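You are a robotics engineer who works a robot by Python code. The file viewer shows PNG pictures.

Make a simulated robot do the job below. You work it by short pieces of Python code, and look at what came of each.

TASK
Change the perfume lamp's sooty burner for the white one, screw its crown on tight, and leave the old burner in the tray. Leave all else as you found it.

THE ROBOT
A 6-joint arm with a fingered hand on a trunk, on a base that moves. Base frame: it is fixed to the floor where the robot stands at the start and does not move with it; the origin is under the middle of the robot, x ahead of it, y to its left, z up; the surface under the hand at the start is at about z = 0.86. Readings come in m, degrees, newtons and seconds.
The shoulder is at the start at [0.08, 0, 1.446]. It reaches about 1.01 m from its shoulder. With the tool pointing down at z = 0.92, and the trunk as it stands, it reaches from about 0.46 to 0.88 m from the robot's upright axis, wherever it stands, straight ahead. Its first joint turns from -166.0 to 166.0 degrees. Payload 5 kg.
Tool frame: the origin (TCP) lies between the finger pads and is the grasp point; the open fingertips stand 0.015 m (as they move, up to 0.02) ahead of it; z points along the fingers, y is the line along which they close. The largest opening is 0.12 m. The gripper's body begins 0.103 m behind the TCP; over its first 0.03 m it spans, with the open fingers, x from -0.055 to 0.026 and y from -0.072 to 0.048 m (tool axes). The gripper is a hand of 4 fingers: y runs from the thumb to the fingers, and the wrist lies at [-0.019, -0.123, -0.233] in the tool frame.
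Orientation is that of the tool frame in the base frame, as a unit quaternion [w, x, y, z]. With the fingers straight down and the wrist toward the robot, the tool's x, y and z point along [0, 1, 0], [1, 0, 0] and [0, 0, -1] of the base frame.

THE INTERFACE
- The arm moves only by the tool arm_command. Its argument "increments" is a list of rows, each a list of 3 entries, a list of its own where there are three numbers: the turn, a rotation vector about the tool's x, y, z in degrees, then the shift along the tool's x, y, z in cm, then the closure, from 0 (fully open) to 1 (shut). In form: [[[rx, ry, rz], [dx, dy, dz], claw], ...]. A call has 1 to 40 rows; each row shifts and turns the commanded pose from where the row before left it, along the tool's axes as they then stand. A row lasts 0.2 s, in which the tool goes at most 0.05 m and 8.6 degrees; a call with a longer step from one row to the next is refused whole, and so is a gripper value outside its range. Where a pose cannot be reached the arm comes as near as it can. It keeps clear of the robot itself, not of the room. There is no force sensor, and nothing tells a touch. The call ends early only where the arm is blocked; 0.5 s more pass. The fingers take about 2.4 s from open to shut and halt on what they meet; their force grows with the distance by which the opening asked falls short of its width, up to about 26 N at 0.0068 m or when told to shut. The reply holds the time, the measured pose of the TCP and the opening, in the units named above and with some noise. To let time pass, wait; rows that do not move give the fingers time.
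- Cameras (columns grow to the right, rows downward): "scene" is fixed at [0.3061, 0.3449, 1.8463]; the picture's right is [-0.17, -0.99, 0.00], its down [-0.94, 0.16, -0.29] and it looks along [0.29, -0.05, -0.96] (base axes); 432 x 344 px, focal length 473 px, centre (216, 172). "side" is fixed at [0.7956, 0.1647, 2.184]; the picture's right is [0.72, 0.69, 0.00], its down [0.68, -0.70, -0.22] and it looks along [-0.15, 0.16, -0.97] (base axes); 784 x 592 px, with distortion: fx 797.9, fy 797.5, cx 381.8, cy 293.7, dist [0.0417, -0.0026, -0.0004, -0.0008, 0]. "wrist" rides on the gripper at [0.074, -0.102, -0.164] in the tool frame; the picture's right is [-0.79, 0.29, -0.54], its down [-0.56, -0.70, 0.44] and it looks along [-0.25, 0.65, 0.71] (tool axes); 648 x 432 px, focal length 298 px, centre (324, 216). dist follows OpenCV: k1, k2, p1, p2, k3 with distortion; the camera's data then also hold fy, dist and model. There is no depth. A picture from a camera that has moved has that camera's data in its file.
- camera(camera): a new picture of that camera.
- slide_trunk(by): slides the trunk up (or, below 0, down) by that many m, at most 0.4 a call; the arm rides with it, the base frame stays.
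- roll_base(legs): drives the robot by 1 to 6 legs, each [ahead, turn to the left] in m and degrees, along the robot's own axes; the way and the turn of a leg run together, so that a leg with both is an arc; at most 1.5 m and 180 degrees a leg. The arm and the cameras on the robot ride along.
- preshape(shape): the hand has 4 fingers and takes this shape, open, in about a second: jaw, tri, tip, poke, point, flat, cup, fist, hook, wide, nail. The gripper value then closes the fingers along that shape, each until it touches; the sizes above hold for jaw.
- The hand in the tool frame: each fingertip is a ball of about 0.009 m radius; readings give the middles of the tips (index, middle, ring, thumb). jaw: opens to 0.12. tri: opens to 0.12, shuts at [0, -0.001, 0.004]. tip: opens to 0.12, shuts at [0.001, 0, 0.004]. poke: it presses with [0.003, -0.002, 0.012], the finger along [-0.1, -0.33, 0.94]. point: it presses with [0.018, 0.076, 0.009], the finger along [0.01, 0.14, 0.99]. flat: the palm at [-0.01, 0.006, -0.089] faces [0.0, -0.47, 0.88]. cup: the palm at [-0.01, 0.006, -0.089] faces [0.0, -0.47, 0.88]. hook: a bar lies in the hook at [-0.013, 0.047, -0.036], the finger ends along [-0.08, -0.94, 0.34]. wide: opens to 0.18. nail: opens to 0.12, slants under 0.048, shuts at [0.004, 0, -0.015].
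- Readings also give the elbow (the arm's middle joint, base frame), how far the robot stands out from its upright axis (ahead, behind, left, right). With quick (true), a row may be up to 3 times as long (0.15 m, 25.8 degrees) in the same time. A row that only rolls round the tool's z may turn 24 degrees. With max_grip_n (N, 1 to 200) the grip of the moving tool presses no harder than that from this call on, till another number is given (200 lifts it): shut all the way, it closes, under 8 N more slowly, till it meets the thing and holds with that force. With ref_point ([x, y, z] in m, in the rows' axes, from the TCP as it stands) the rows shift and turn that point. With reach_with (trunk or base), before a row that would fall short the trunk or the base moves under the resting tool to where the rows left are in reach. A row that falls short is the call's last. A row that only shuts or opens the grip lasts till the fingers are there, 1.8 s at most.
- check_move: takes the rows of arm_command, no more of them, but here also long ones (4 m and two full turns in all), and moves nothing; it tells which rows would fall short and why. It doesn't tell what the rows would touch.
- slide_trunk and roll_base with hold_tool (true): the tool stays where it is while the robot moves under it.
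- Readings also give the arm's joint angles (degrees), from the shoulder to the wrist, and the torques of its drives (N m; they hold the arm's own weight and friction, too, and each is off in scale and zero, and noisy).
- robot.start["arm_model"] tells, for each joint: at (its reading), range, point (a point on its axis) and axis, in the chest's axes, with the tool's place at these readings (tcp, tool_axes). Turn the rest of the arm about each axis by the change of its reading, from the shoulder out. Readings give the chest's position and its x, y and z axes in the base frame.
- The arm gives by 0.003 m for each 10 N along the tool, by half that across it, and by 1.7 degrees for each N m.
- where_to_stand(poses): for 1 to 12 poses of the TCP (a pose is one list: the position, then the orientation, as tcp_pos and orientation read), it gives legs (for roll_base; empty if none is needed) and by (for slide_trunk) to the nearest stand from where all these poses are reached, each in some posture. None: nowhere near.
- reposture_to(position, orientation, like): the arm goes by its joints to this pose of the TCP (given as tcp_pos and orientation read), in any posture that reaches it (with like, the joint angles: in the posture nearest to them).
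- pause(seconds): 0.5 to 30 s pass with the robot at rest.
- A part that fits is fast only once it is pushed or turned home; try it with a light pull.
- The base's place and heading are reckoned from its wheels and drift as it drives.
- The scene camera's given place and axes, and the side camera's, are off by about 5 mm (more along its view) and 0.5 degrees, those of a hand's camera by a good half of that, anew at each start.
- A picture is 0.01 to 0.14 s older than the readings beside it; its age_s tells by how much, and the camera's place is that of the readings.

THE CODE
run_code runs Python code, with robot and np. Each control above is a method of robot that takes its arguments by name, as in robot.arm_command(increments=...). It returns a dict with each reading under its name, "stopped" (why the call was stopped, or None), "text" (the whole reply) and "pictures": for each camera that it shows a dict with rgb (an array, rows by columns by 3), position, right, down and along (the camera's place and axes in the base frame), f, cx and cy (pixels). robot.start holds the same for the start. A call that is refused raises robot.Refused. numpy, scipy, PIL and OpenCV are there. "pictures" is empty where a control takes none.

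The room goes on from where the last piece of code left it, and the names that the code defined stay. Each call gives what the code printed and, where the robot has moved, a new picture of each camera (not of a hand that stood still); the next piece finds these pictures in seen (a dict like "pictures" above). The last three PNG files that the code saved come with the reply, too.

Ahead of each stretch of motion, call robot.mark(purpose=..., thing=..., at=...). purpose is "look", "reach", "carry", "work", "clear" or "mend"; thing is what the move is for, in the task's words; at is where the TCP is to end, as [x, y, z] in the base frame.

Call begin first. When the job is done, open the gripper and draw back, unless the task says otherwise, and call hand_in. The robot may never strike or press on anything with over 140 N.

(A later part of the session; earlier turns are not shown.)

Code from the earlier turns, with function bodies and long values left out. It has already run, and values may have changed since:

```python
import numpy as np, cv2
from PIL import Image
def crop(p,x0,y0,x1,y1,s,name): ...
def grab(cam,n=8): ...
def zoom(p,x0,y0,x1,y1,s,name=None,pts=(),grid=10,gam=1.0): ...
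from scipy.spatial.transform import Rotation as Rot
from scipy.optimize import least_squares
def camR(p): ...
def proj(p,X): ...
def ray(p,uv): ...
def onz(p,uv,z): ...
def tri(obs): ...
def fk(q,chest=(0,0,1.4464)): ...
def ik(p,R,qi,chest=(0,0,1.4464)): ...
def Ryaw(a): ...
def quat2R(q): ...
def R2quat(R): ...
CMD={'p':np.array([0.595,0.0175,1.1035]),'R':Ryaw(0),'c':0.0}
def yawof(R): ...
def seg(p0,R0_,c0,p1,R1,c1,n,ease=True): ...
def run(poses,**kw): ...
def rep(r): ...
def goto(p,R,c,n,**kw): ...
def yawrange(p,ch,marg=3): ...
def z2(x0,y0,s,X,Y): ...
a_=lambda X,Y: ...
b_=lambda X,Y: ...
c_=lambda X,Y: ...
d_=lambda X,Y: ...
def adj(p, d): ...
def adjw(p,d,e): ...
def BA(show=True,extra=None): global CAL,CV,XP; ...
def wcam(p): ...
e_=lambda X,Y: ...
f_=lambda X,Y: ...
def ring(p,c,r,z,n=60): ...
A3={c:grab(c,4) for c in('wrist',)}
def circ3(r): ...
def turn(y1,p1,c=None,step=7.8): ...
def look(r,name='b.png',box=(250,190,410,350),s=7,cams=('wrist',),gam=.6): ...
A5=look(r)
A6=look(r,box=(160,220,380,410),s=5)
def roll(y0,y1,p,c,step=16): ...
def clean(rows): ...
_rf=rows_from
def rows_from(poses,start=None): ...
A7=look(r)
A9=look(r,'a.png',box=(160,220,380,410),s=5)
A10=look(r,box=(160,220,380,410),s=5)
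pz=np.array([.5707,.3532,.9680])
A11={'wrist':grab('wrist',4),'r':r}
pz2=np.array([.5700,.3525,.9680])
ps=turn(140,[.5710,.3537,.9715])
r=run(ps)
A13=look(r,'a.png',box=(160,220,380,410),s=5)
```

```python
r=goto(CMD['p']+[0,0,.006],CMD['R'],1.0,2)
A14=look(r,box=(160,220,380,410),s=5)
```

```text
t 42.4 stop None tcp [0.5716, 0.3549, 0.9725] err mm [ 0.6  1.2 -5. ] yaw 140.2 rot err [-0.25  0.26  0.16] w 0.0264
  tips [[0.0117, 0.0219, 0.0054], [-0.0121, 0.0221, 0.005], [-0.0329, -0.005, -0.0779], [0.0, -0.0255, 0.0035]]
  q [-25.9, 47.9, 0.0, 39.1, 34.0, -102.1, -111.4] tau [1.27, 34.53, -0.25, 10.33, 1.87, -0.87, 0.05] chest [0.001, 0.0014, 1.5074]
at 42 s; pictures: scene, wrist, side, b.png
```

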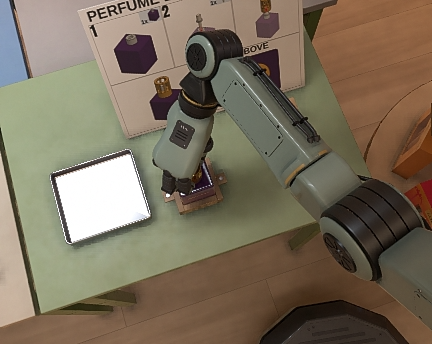

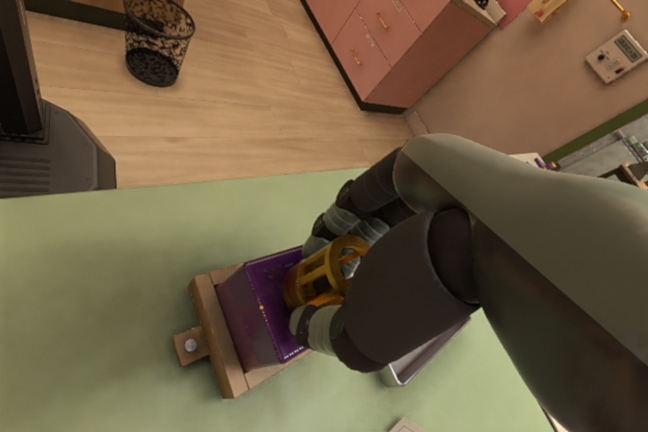

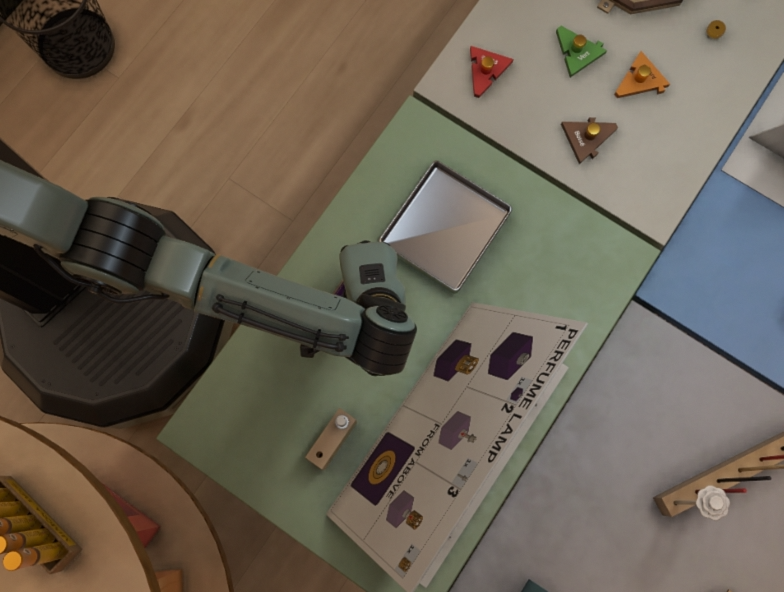

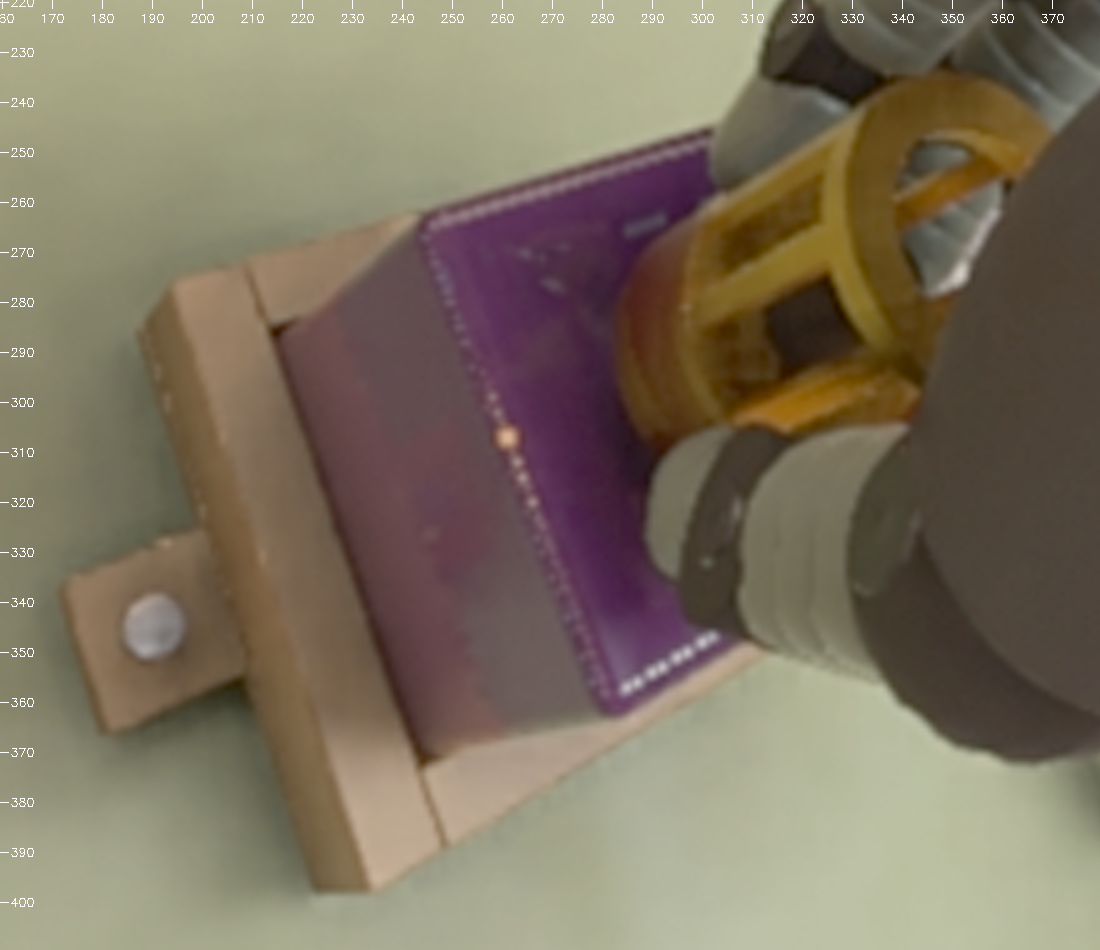

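```python
from scipy.ndimage import map_coordinates, gaussian_filter
def edgefit(p,curvefun,x0,rng=2.5,iters=4,prior=None,mask=None,chan=None,sm=.6):
    img=p['rgb'].astype(float);img=255*(img/255)**.6
    img=np.stack([gaussian_filter(img[...,k],sm) for k in range(3)],-1)
    x=np.array(x0,float)
    for it in range(iters):
        P3,T3=curvefun(x);uv=proj(p,P3);tt=proj(p,P3+T3*1e-4)-uv;tt/=np.linalg.norm(tt,axis=1)[:,None];nn=np.c_[-tt[:,1],tt[:,0]]
        s=np.arange(-rng,rng+.01,.1);Q=uv[:,None]+nn[:,None]*s[None,:,None]
        prof=np.stack([map_coordinates(img[...,k],[Q[...,1],Q[...,0]],order=3) for k in range(3)],-1)
        g=np.linalg.norm(np.gradient(prof,axis=1),axis=2);j=g.argmax(1);gm=g.max(1)*10
        ok=(j>0)&(j<len(s)-1)&(gm>4)
        if mask is not None: ok&=mask(uv)
        tg=uv+nn*s[j][:,None]
        def f(y):
            e=((proj(p,curvefun(y)[0])-tg)*nn).sum(1)[ok]/.3
            return e if prior is None else np.r_[e,(y-np.array(x0))/np.array(prior)]
        res=least_squares(f,x,loss='cauchy',x_scale=1e-3);x=res.x
        rng=max(1.5,rng*.7)
    return x,np.median(np.abs(res.fun))*.3,tg[ok],proj(p,curvefun(x)[0])
def circ(cx,cy,z,r,a0=0,a1=360,n=40):
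    t=np.radians(np.linspace(a0,a1,n));return np.c_[cx+r*np.cos(t),cy+r*np.sin(t),np.full(n,z)],np.c_[-np.sin(t),np.cos(t),np.zeros(n)]
tiles=[]
for nm,A in [('0',A3),('1',A7),('2',A11)]:
    tiles.append(zoom(A['wrist'],275,225,375,325,5,gam=.6))
row1=np.hstack(tiles);tiles=[]
for nm,A in [('1',A5),('2',A9),('3',A13)]:
    tiles.append(zoom(A['wrist'],275,225,375,325,5,gam=.6))
Image.fromarray(np.vstack([row1,np.hstack(tiles)])).save('a.png')
def shift(a,b,box):
    x0,y0,x1,y1=box
    def G(im):
        im=255*(im.astype(np.float32)/255)**.6
        return np.sqrt(sum(cv2.Sobel(im[...,k],cv2.CV_32F,1,0)**2+cv2.Sobel(im[...,k],cv2.CV_32F,0,1)**2 for k in range(3)))
    ga,gb=G(a['rgb']),G(b['rgb']);s=8
    T=cv2.resize(ga[y0:y1,x0:x1],None,fx=s,fy=s,interpolation=cv2.INTER_CUBIC);I=cv2.resize(gb[y0-6:y1+6,x0-6:x1+6],None,fx=s,fy=s,interpolation=cv2.INTER_CUBIC)
    m=cv2.matchTemplate(I,T,cv2.TM_CCOEFF_NORMED);_,v,_,l=cv2.minMaxLoc(m);return np.array(l)/s-6,round(v,2)
for nm,A in [('1p',A6),('2',A9),('2p',A10),('3',A13),('3p',A14)]:
    print(nm,'cubeUL',*shift(A5['wrist'],A['wrist'],(240,255,262,272)),'cubeLL',*shift(A5['wrist'],A['wrist'],(274,350,296,368)),'band',*shift(A5['wrist'],A['wrist'],(278,264,294,300)),'ring',*shift(A5['wrist'],A['wrist'],(330,230,365,250)))
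for nm,A in [('1',A7),('2',A11)]:
    print(nm,'cubeUL',*shift(A3['wrist'],A['wrist'],(234,264,255,285)),'cubeUR',*shift(A3['wrist'],A['wrist'],(295,232,311,250)),'band',*shift(A3['wrist'],A['wrist'],(280,266,296,312)),'ring',*shift(A3['wrist'],A['wrist'],(330,230,365,250)))
p=wcam(A13['wrist']);print(proj(p,[.571,.354,.96])-proj(p,[.571,.354,.959]))
```

```text
1p cubeUL [ 0.375 -0.125] 0.95 cubeLL [-0.125  0.   ] 0.95 band [0.875 0.   ] 0.88 ring [2.5   1.375] 0.76
2 cubeUL [-1.  0.] 0.95 cubeLL [-2.75  0.  ] 0.94 band [-0.25  -0.125] 0.66 ring [-0.875 -0.375] 0.87
2p cubeUL [ 6. -2.] 0.82 cubeLL [-1.25  -0.625] 0.95 band [-0.25  0.5 ] 0.59 ring [-0.125  0.5  ] 0.84
3 cubeUL [-1.25  0.  ] 0.96 cubeLL [-2. -1.] 0.98 band [-0.5   -2.875] 0.47 ring [-0.875 -0.625] 0.77
3p cubeUL [-0.875  0.   ] 0.96 cubeLL [-1.875 -0.875] 0.95 band [-0.25  -2.875] 0.59 ring [0.25 0.25] 0.94
1 cubeUL [2.125 2.   ] 0.93 cubeUR [-0.875  2.875] 0.99 band [2.25  1.375] 0.91 ring [0.   0.75] 0.73
2 cubeUL [-1.75   1.375] 0.91 cubeUR [-3.  1.] 0.99 band [-0.875  0.25 ] 0.91 ring [-0.75  0.  ] 0.73
[ 0.7507 -0.4033]
at 42 s; pictures: a.png
```

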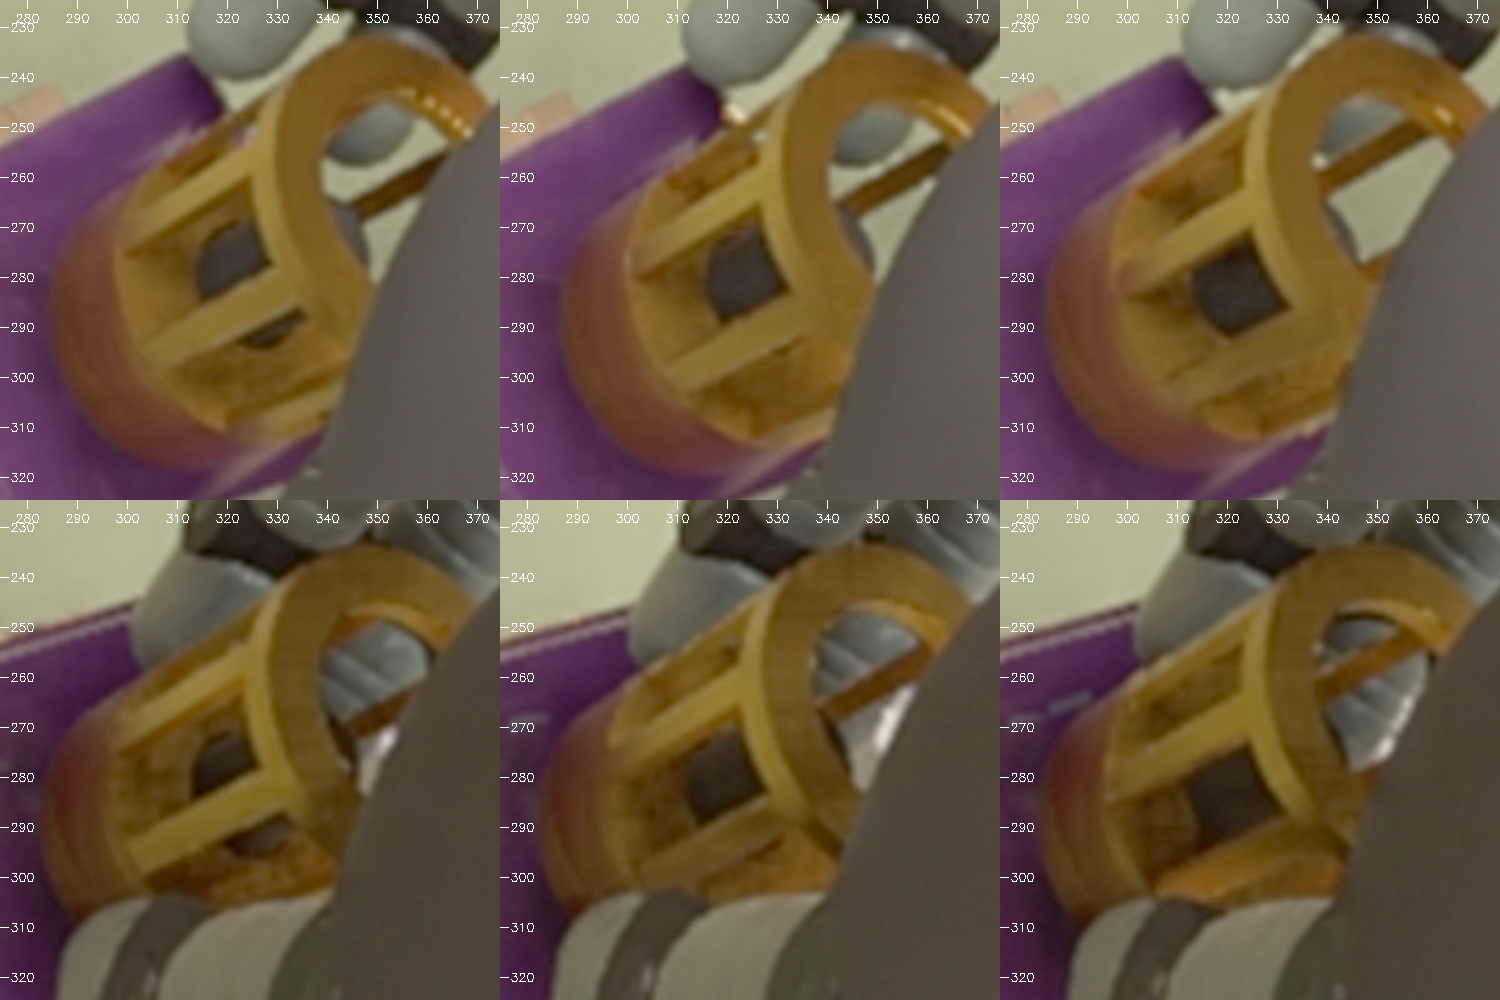

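```python
def stroke_out(zs):
    pz=np.array([.5707,.3532,zs])
    ps=[(pz,CMD['R'],1.0),(pz,CMD['R'],1.0),(pz,CMD['R'],0.45)]+roll(140,-50,pz,.45)
    r=run(ps);Aa={'wrist':grab('wrist',4),'r':r}
    pz2=np.array([.5700,.3525,zs+.0005])
    ps=[(pz2,CMD['R'],.55),(pz2,CMD['R'],1.0)]
    r=run(ps);print(circ3(r))
    ps=turn(140,[.5707,.3535,zs+.003]);pe=ps[-1][0]
    ps+=[(pe+[0,0,.003],Ryaw(140),1.),(pe+[0,0,.006],Ryaw(140),1.)]
    r=run(ps);print(circ3(r))
    Ab=look(r,'a.png',box=(160,220,380,410),s=5)
    zoom(Aa['wrist'],250,190,410,350,7,'b.png',gam=.6);return Aa,Ab
A15,A16=stroke_out(.9690)
```

```text
t 47.5 stop None tcp [0.5712, 0.3519, 0.9672] err mm [ 0.5 -1.3 -1.8] yaw -50.1 rot err [ 0.08 -0.22 -0.12] w 0.065
  tips [[0.0104, 0.0412, 0.005], [-0.0111, 0.0418, 0.0052], [-0.0328, -0.0086, -0.066], [0.0006, -0.0431, 0.0042]]
  q [-47.5, 31.7, 0.0, 68.2, -37.7, -102.3, 90.2] tau [1.67, 24.39, -0.35, 8.95, -1.44, 0.26, 0.0] chest [-0.0, 0.0005, 1.506]
t 49.6 stop None tcp [0.571, 0.3522, 0.9681] err mm [ 1.  -0.3 -1.4] yaw -50.0 rot err [-0.15  0.07 -0.01] w 0.0285
  tips [[0.0125, 0.0231, 0.0049], [-0.0113, 0.0218, 0.0048], [-0.033, -0.008, -0.0716], [-0.0005, -0.0272, 0.0023]]
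  q [-47.6, 31.8, 0.0, 68.2, -37.8, -102.6, 89.8] tau [-0.15, 24.77, 0.08, 9.32, -1.14, 0.41, 0.05] chest [0.0003, 0.0006, 1.506]
(array([ 0.0019, -0.001 ]), np.float64(0.02632261515926912), array([0.5718, 0.3542, 0.9641]))
t 55.7 stop None tcp [0.5693, 0.3529, 0.9736] err mm [-1.4 -0.6 -4.4] yaw 140.1 rot err [ 0.2  -0.16  0.05] w 0.0267
  tips [[0.0115, 0.0224, 0.0049], [-0.0113, 0.0218, 0.0048], [-0.0333, -0.0053, -0.0773], [-0.0005, -0.0272, 0.0023]]
  q [-25.8, 46.7, 0.0, 41.7, 34.3, -102.8, -110.8] tau [2.07, 32.88, -0.26, 10.48, 1.9, -0.88, 0.15] chest [0.0007, 0.0004, 1.5069]
(array([ 0.0007, -0.0012]), np.float64(0.025986223783259477), array([0.5698, 0.3516, 0.9696]))
at 56 s; pictures: scene, wrist, side, a.png, b.png
```

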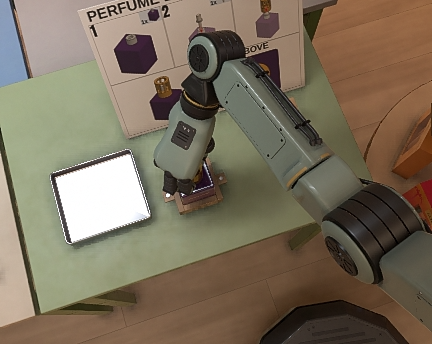

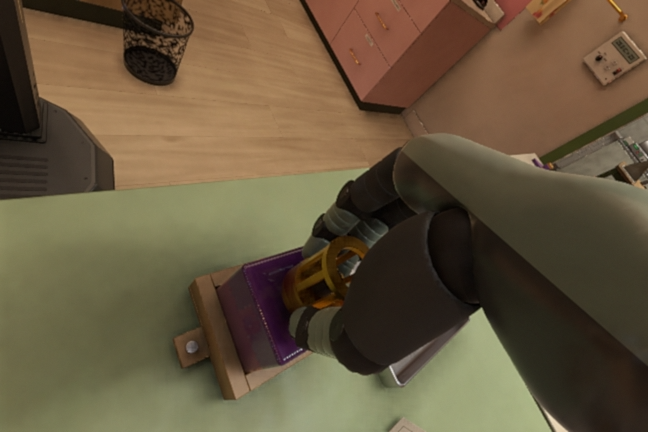

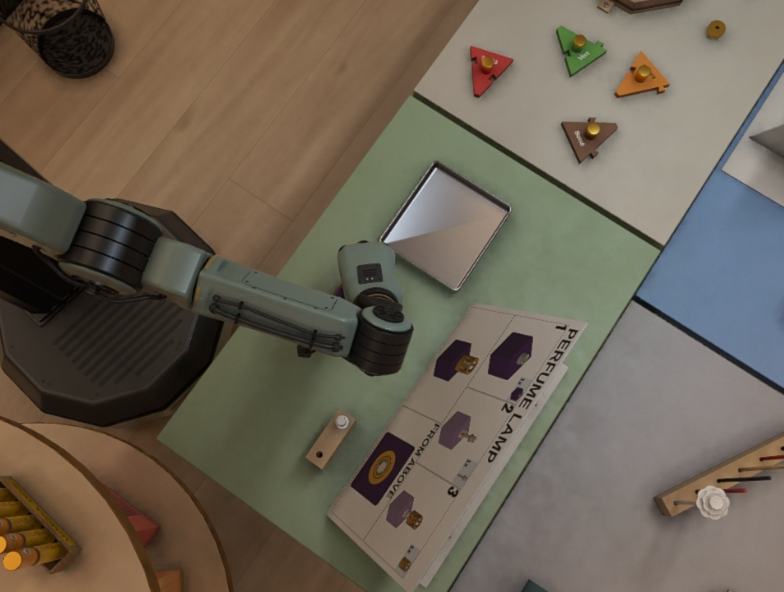

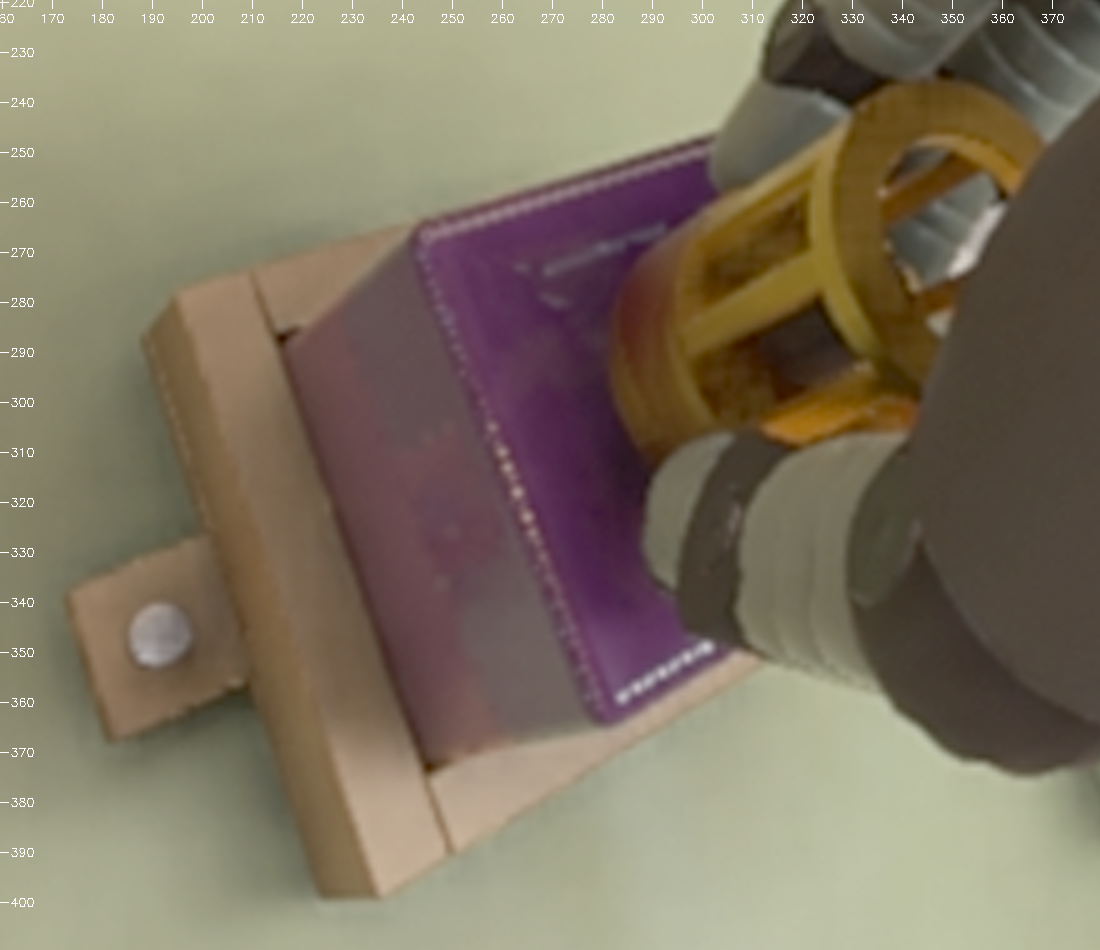

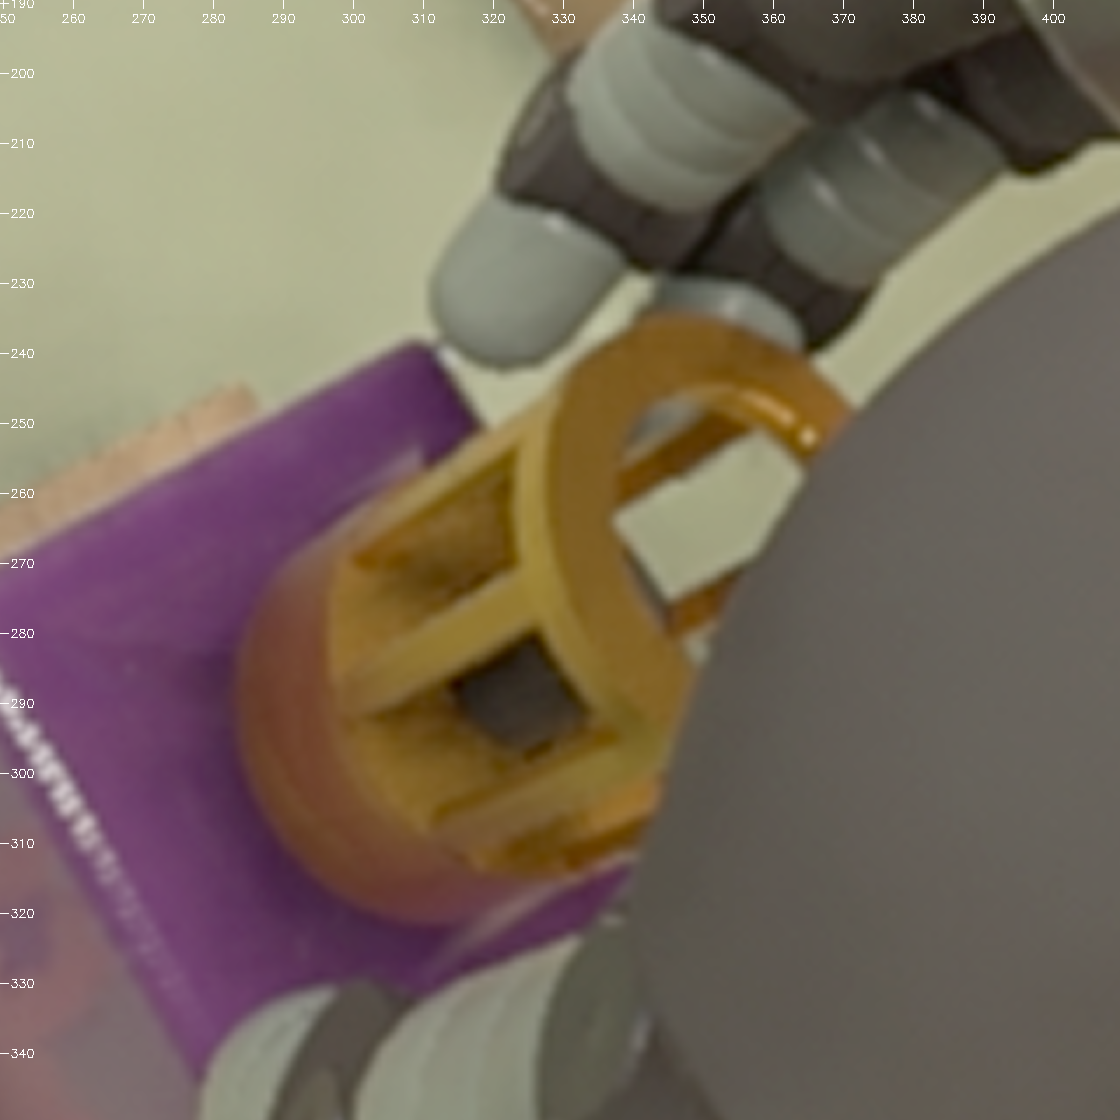

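```python
Image.fromarray(np.vstack([np.hstack([zoom(A['wrist'],165,225,375,405,3.6,gam=.6) for A in pair]) for pair in [(A9,A13),(A14,A16)]])).save('a.png')
zoom(A16['wrist'],270,225,375,325,11,'b.png',gam=.5)
zoom(A3['wrist'],175,225,345,410,7,'c.png',gam=.6);
```

```text
at 56 s; pictures: a.png, b.png, c.png
```

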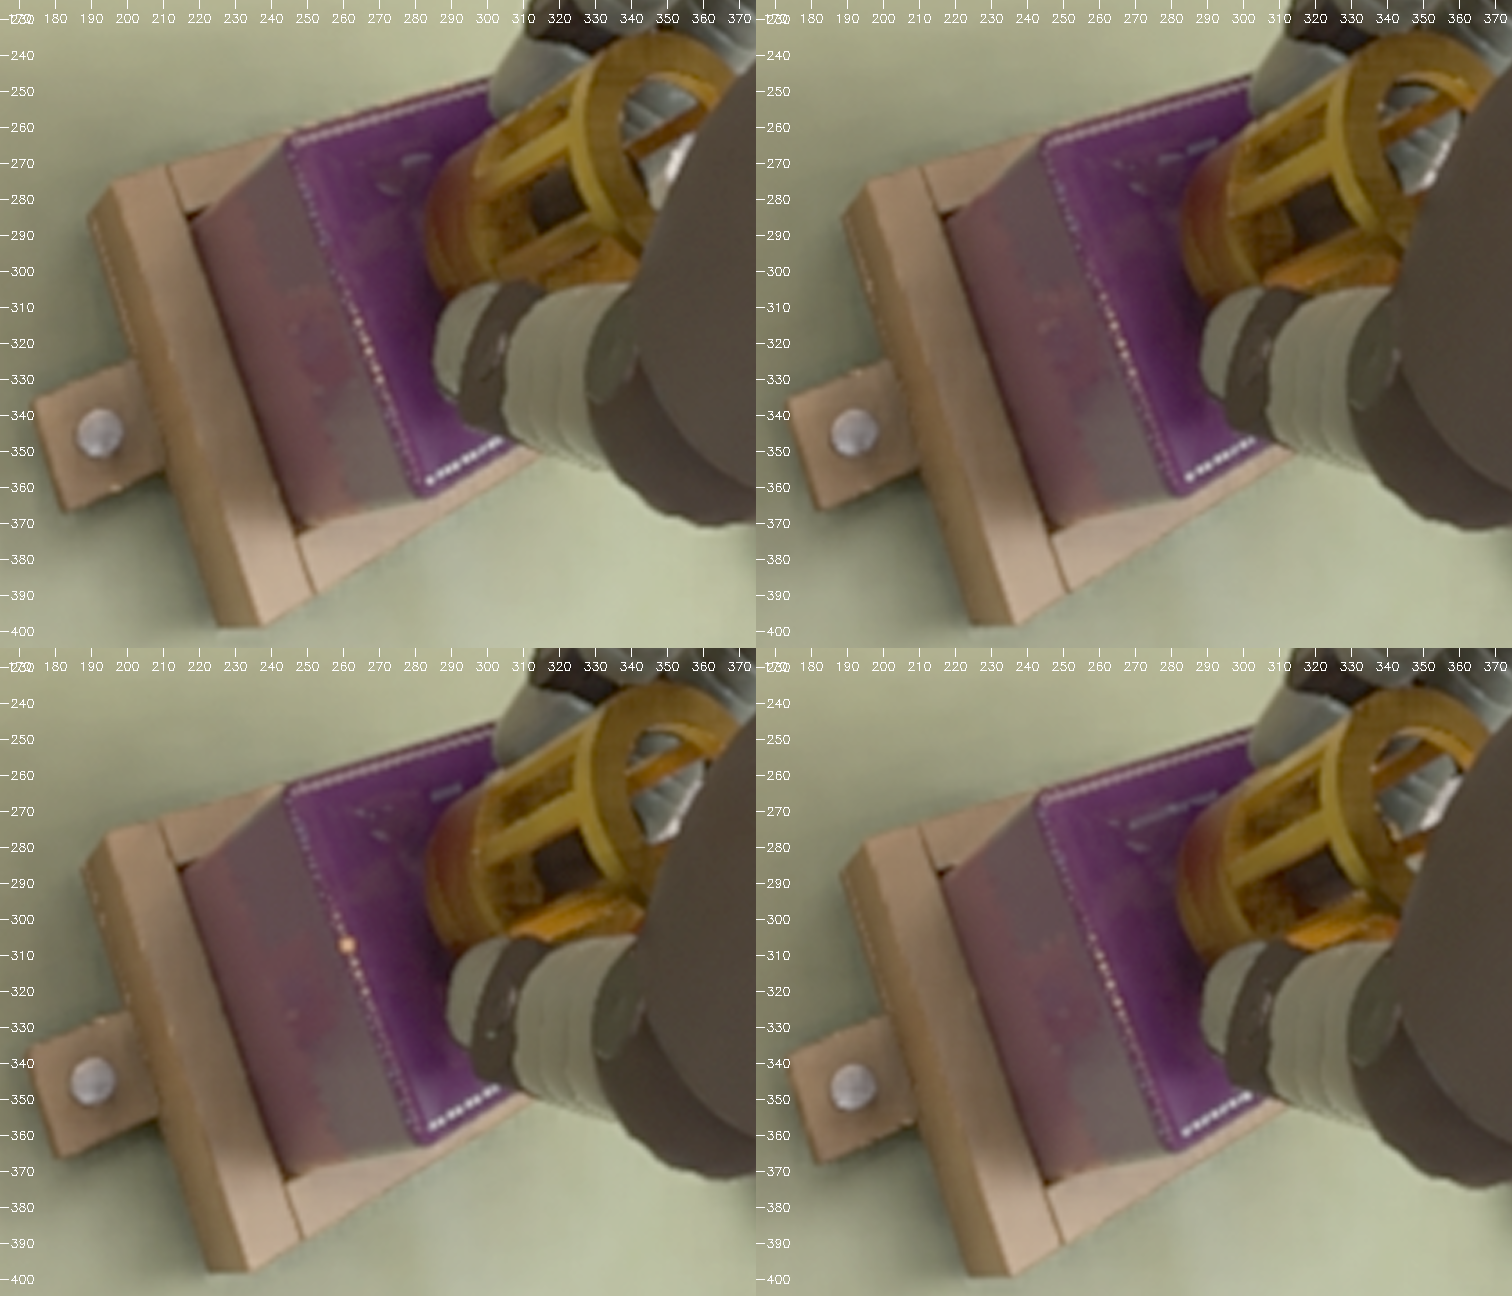

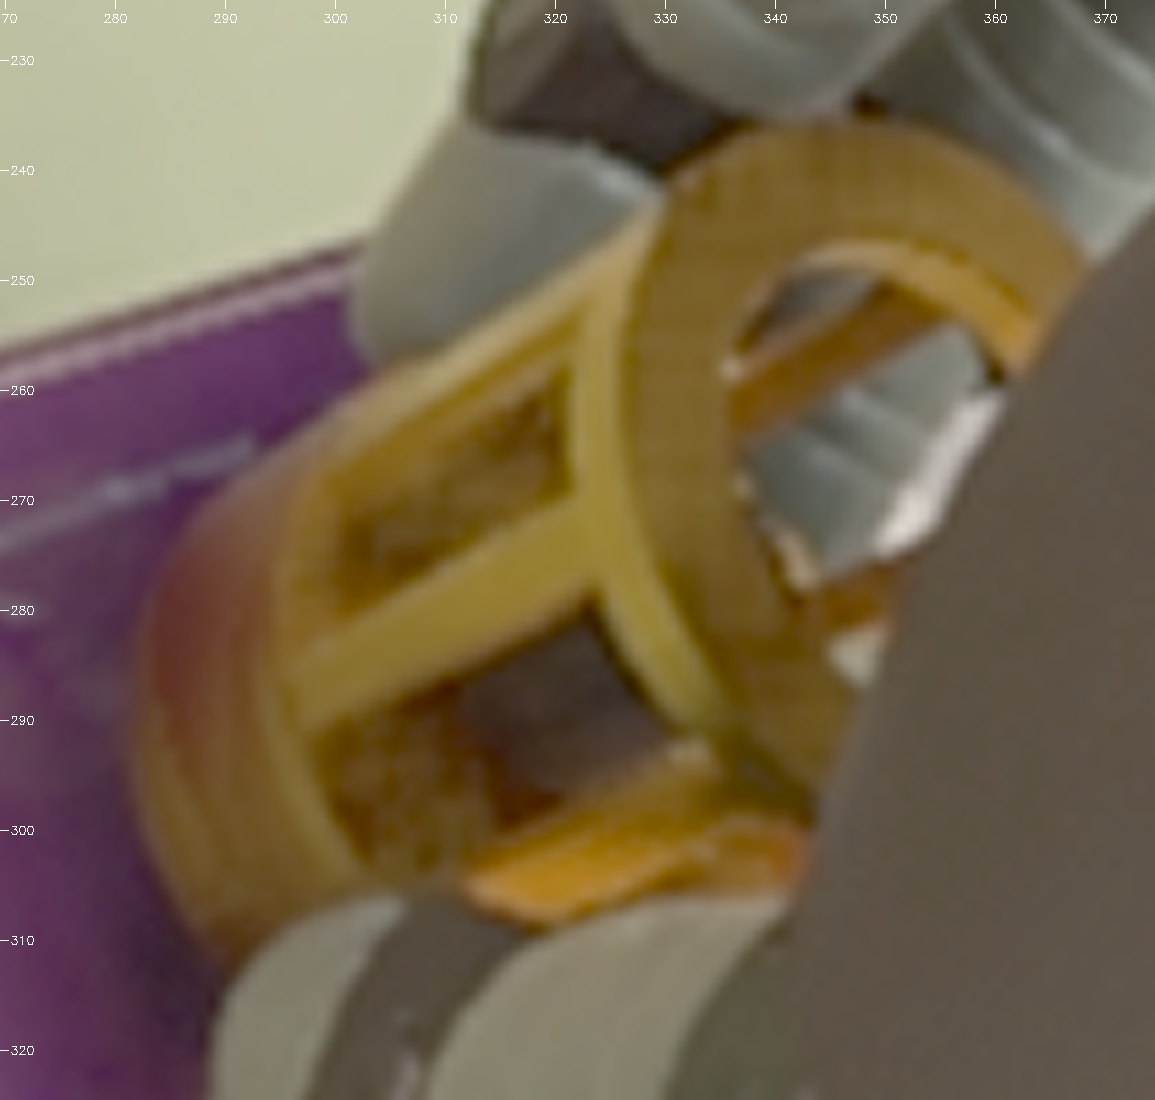

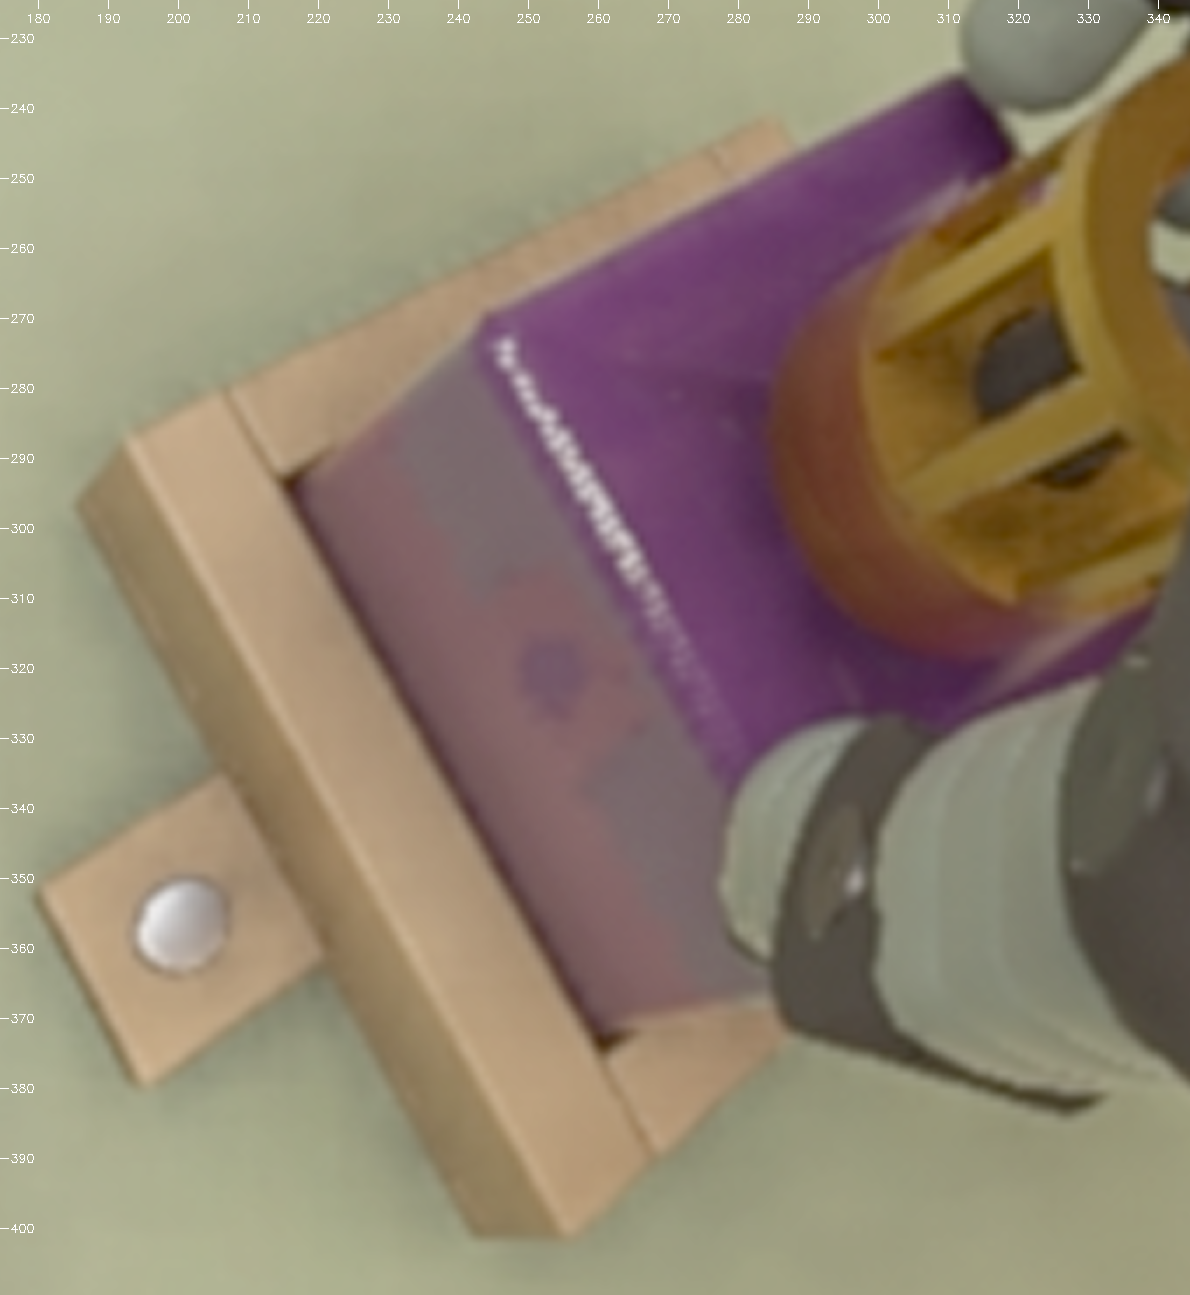

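```python
def line(P0,P1,n=25):
    P0=np.array(P0);P1=np.array(P1);t=np.linspace(0,1,n)[:,None];d=(P1-P0)/np.linalg.norm(P1-P0);return P0+(P1-P0)*t,np.tile(d,(n,1))
def cubecurves(x,side):
    cx,cy,yaw=x;z=.941;h=.0345
    Rz=Rot.from_euler('z',yaw).as_matrix();C=np.array([cx,cy,z])
    f=lambda a,b,c=0:C+Rz@np.array([a,b,c])
    s=side
    L=[line(f(-.028,s*h),f(.028 if s<0 else .028,s*h)),line(f(s*h,s*.028),f(s*h,-s*.01))]
    if s<0:L+=[line(f(h,-.03),f(h,-.018),8)]
    return np.vstack([l[0] for l in L]),np.vstack([l[1] for l in L])
tiles=[]
for nm,A,side in [('0',A3,1),('1',A7,1),('2',A11,1),('3',A15,1),('1',A5,-1),('1p',A6,-1),('2',A9,-1),('2p',A10,-1),('3',A13,-1),('3p',A14,-1),('4p',A16,-1)]:
    p=wcam(A['wrist'])
    x,e,tg,uv=edgefit(p,lambda x:cubecurves(x,side),[.571,.354,np.radians(9.5)],rng=5,iters=5,mask=lambda uv:~((uv[:,0]>272)&(uv[:,1]>322)&(side>0)))
    cam=np.array(p['position']);az=np.degrees(np.arctan2(cam[1]-x[1],cam[0]-x[0]))
    y,e2,tg2,uv2=edgefit(p,lambda y:circ(x[0],x[1],y[0],.0195,az-55,az+15,30),[.952],rng=4,iters=4)
    print(nm,x[:2],np.degrees(x[2]).round(2),round(e,2),'band bottom',y,round(e2,2))
    if nm in('0','3','4p'):tiles.append(zoom(p,230,225,340,375,4.5,gam=.6,pts=list(uv)+list(uv2)+[tuple(q)+((255,0,0),) for q in np.vstack([tg,tg2])]))
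Image.fromarray(np.hstack(tiles)).save('a.png')
```

```text
0 [0.5699 0.352 ] 9.41 0.1 band bottom [0.9448] 0.07
1 [0.5722 0.3508] 9.46 0.1 band bottom [0.9506] 0.53
2 [0.571  0.3518] 9.81 0.09 band bottom [0.9464] 0.3
3 [0.5718 0.3519] 9.52 0.1 band bottom [0.9468] 0.19
1 [0.5719 0.3532] 10.69 0.27 band bottom [0.9459] 0.2
1p [0.5719 0.3599] 9.36 0.1 band bottom [0.9513] 0.35
2 [0.5723 0.3547] 9.94 0.24 band bottom [0.9471] 0.38
2p [0.5698 0.3565] 9.64 0.09 band bottom [0.9509] 0.34
3 [0.5714 0.3537] 9.9 0.13 band bottom [0.9485] 0.43
3p [0.5704 0.3563] 10.54 0.18 band bottom [0.9497] 0.26
4p [0.5712 0.3545] 9.79 0.12 band bottom [0.9486] 0.4
at 56 s; pictures: a.png
```

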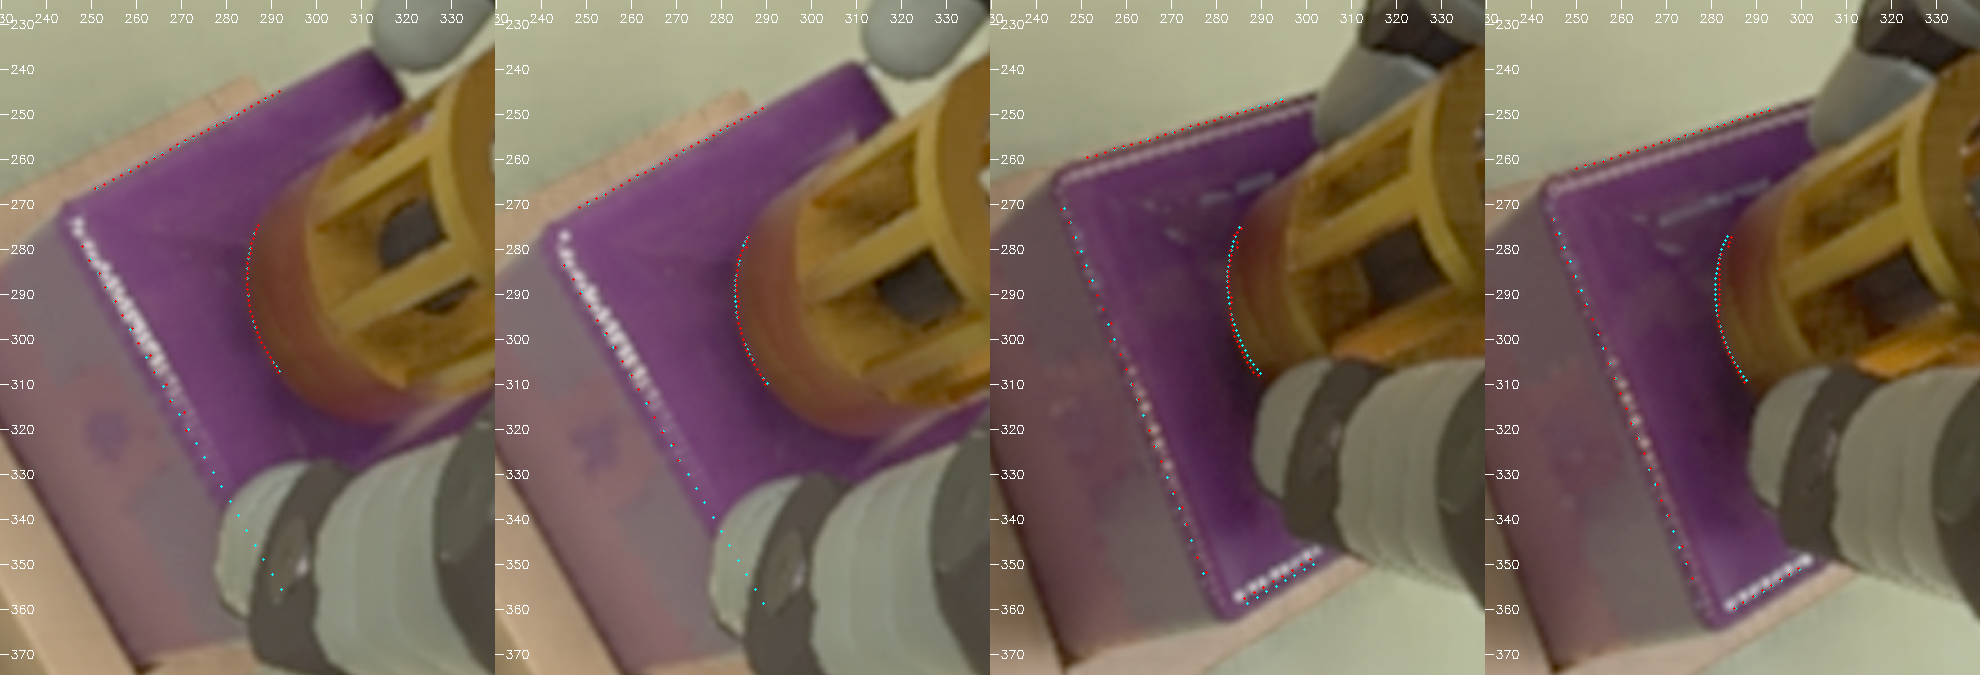

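```python
q=np.array(A16['r']['joint angles'])
for a in (150,140,100,50,0,-50,-65,-75,-85):
    q,e=ik(np.array([.571,.353,.972]),Ryaw(a),q,(0,0,1.506));print(a,q.round(),round(e,2))
def stroke_out(zs,ya=-72,yb=140):
    pz=np.array([.5707,.3532,zs])
    ps=[(pz,CMD['R'],1.0),(pz,CMD['R'],1.0),(pz,CMD['R'],0.45)]+roll(yawof(CMD['R']),ya,pz,.45)
    t=robot.check_move(increments=rows_from(ps))['text'];assert t.startswith('every'),t
    r=run(ps);Aa={'wrist':grab('wrist',4),'r':r}
    pz2=np.array([.5702,.3528,zs+.0005])
    ps=[(pz2,CMD['R'],.55),(pz2,CMD['R'],1.0)]
    r=run(ps);print(circ3(r))
    ps=turn(yb,[.5712,.3535,zs+.003]);pe=ps[-1][0]
    ps+=[(pe+[0,0,.0035],Ryaw(yb),1.),(pe+[0,0,.007],Ryaw(yb),1.)]
    r=run(ps);print(circ3(r))
    Ab=look(r,'a.png',box=(160,220,380,410),s=5)
    zoom(Aa['wrist'],250,190,410,350,7,'b.png',gam=.6);return Aa,Ab
A17,A18=stroke_out(.9700)
```

```text
150 [ -27.   54.    0.   27.   31. -101. -122.] 0.0
140 [ -26.   47.    0.   40.   34. -102. -111.] 0.0
100 [-24.  31.   0.  71.  36. -91. -72.] 0.0
50 [-30.  18.   0.  92.  12. -74. -20.] 0.0
0 [-42.  18.   0.  91. -24. -81.  40.] 0.0
-50 [ -48.   32.    0.   69.  -38. -103.   90.] 0.0
-65 [ -47.   38.    0.   59.  -36. -108.  104.] 0.0
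-75 [ -47.   42.    0.   51.  -33. -111.  115.] 0.0
-85 [ -46.   47.    0.   41.  -29. -112.  126.] 0.0
t 61.0 stop None tcp [0.5709, 0.3545, 0.9676] err mm [ 0.2  1.3 -2.4] yaw -72.3 rot err [-0.19 -0.26 -0.28] w 0.0648
  tips [[0.0113, 0.0413, 0.005], [-0.0112, 0.0417, 0.0048], [-0.033, -0.0082, -0.0657], [-0.0005, -0.0433, 0.003]]
  q [-47.0, 40.6, 0.0, 52.3, -34.2, -109.3, 112.4] tau [1.01, 26.68, -0.09, 8.47, -1.42, -0.41, -0.01] chest [-0.0, -0.0006, 1.5062]
t 63.1 stop None tcp [0.5691, 0.3533, 0.9682] err mm [-1.1  0.5 -2.3] yaw -72.1 rot err [-0.1  -0.13 -0.05] w 0.0343
  tips [[0.0113, 0.0247, 0.0039], [-0.0108, 0.0236, 0.004], [-0.0328, -0.008, -0.0667], [0.0004, -0.0281, 0.0029]]
  q [-47.0, 40.3, 0.0, 52.9, -34.3, -109.6, 112.0] tau [0.65, 26.54, -0.14, 8.5, -1.47, -0.29, 0.12] chest [-0.0, -0.0007, 1.5062]
(array([ 0.0015, -0.0008]), np.float64(0.027321515930403266), array([0.5703, 0.3545, 0.9642]))
t 69.7 stop None tcp [0.57, 0.3519, 0.9742] err mm [-1.2 -1.6 -5.8] yaw 140.3 rot err [0.   0.   0.31] w 0.0293
  tips [[0.0123, 0.0242, 0.0049], [-0.0111, 0.0224, 0.0043], [-0.0324, -0.0045, -0.0779], [0.0008, -0.0257, 0.003]]
  q [-25.7, 46.8, 0.0, 41.9, 34.3, -103.3, -110.8] tau [0.98, 33.42, -0.11, 10.18, 1.98, -1.05, 0.18] chest [0.0005, -0.0004, 1.5067]
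(array([0.0024, 0.0002]), np.float64(0.025959826143715704), array([0.5683, 0.3502, 0.9702]))
at 70 s; pictures: scene, wrist, side, a.png, b.png
```

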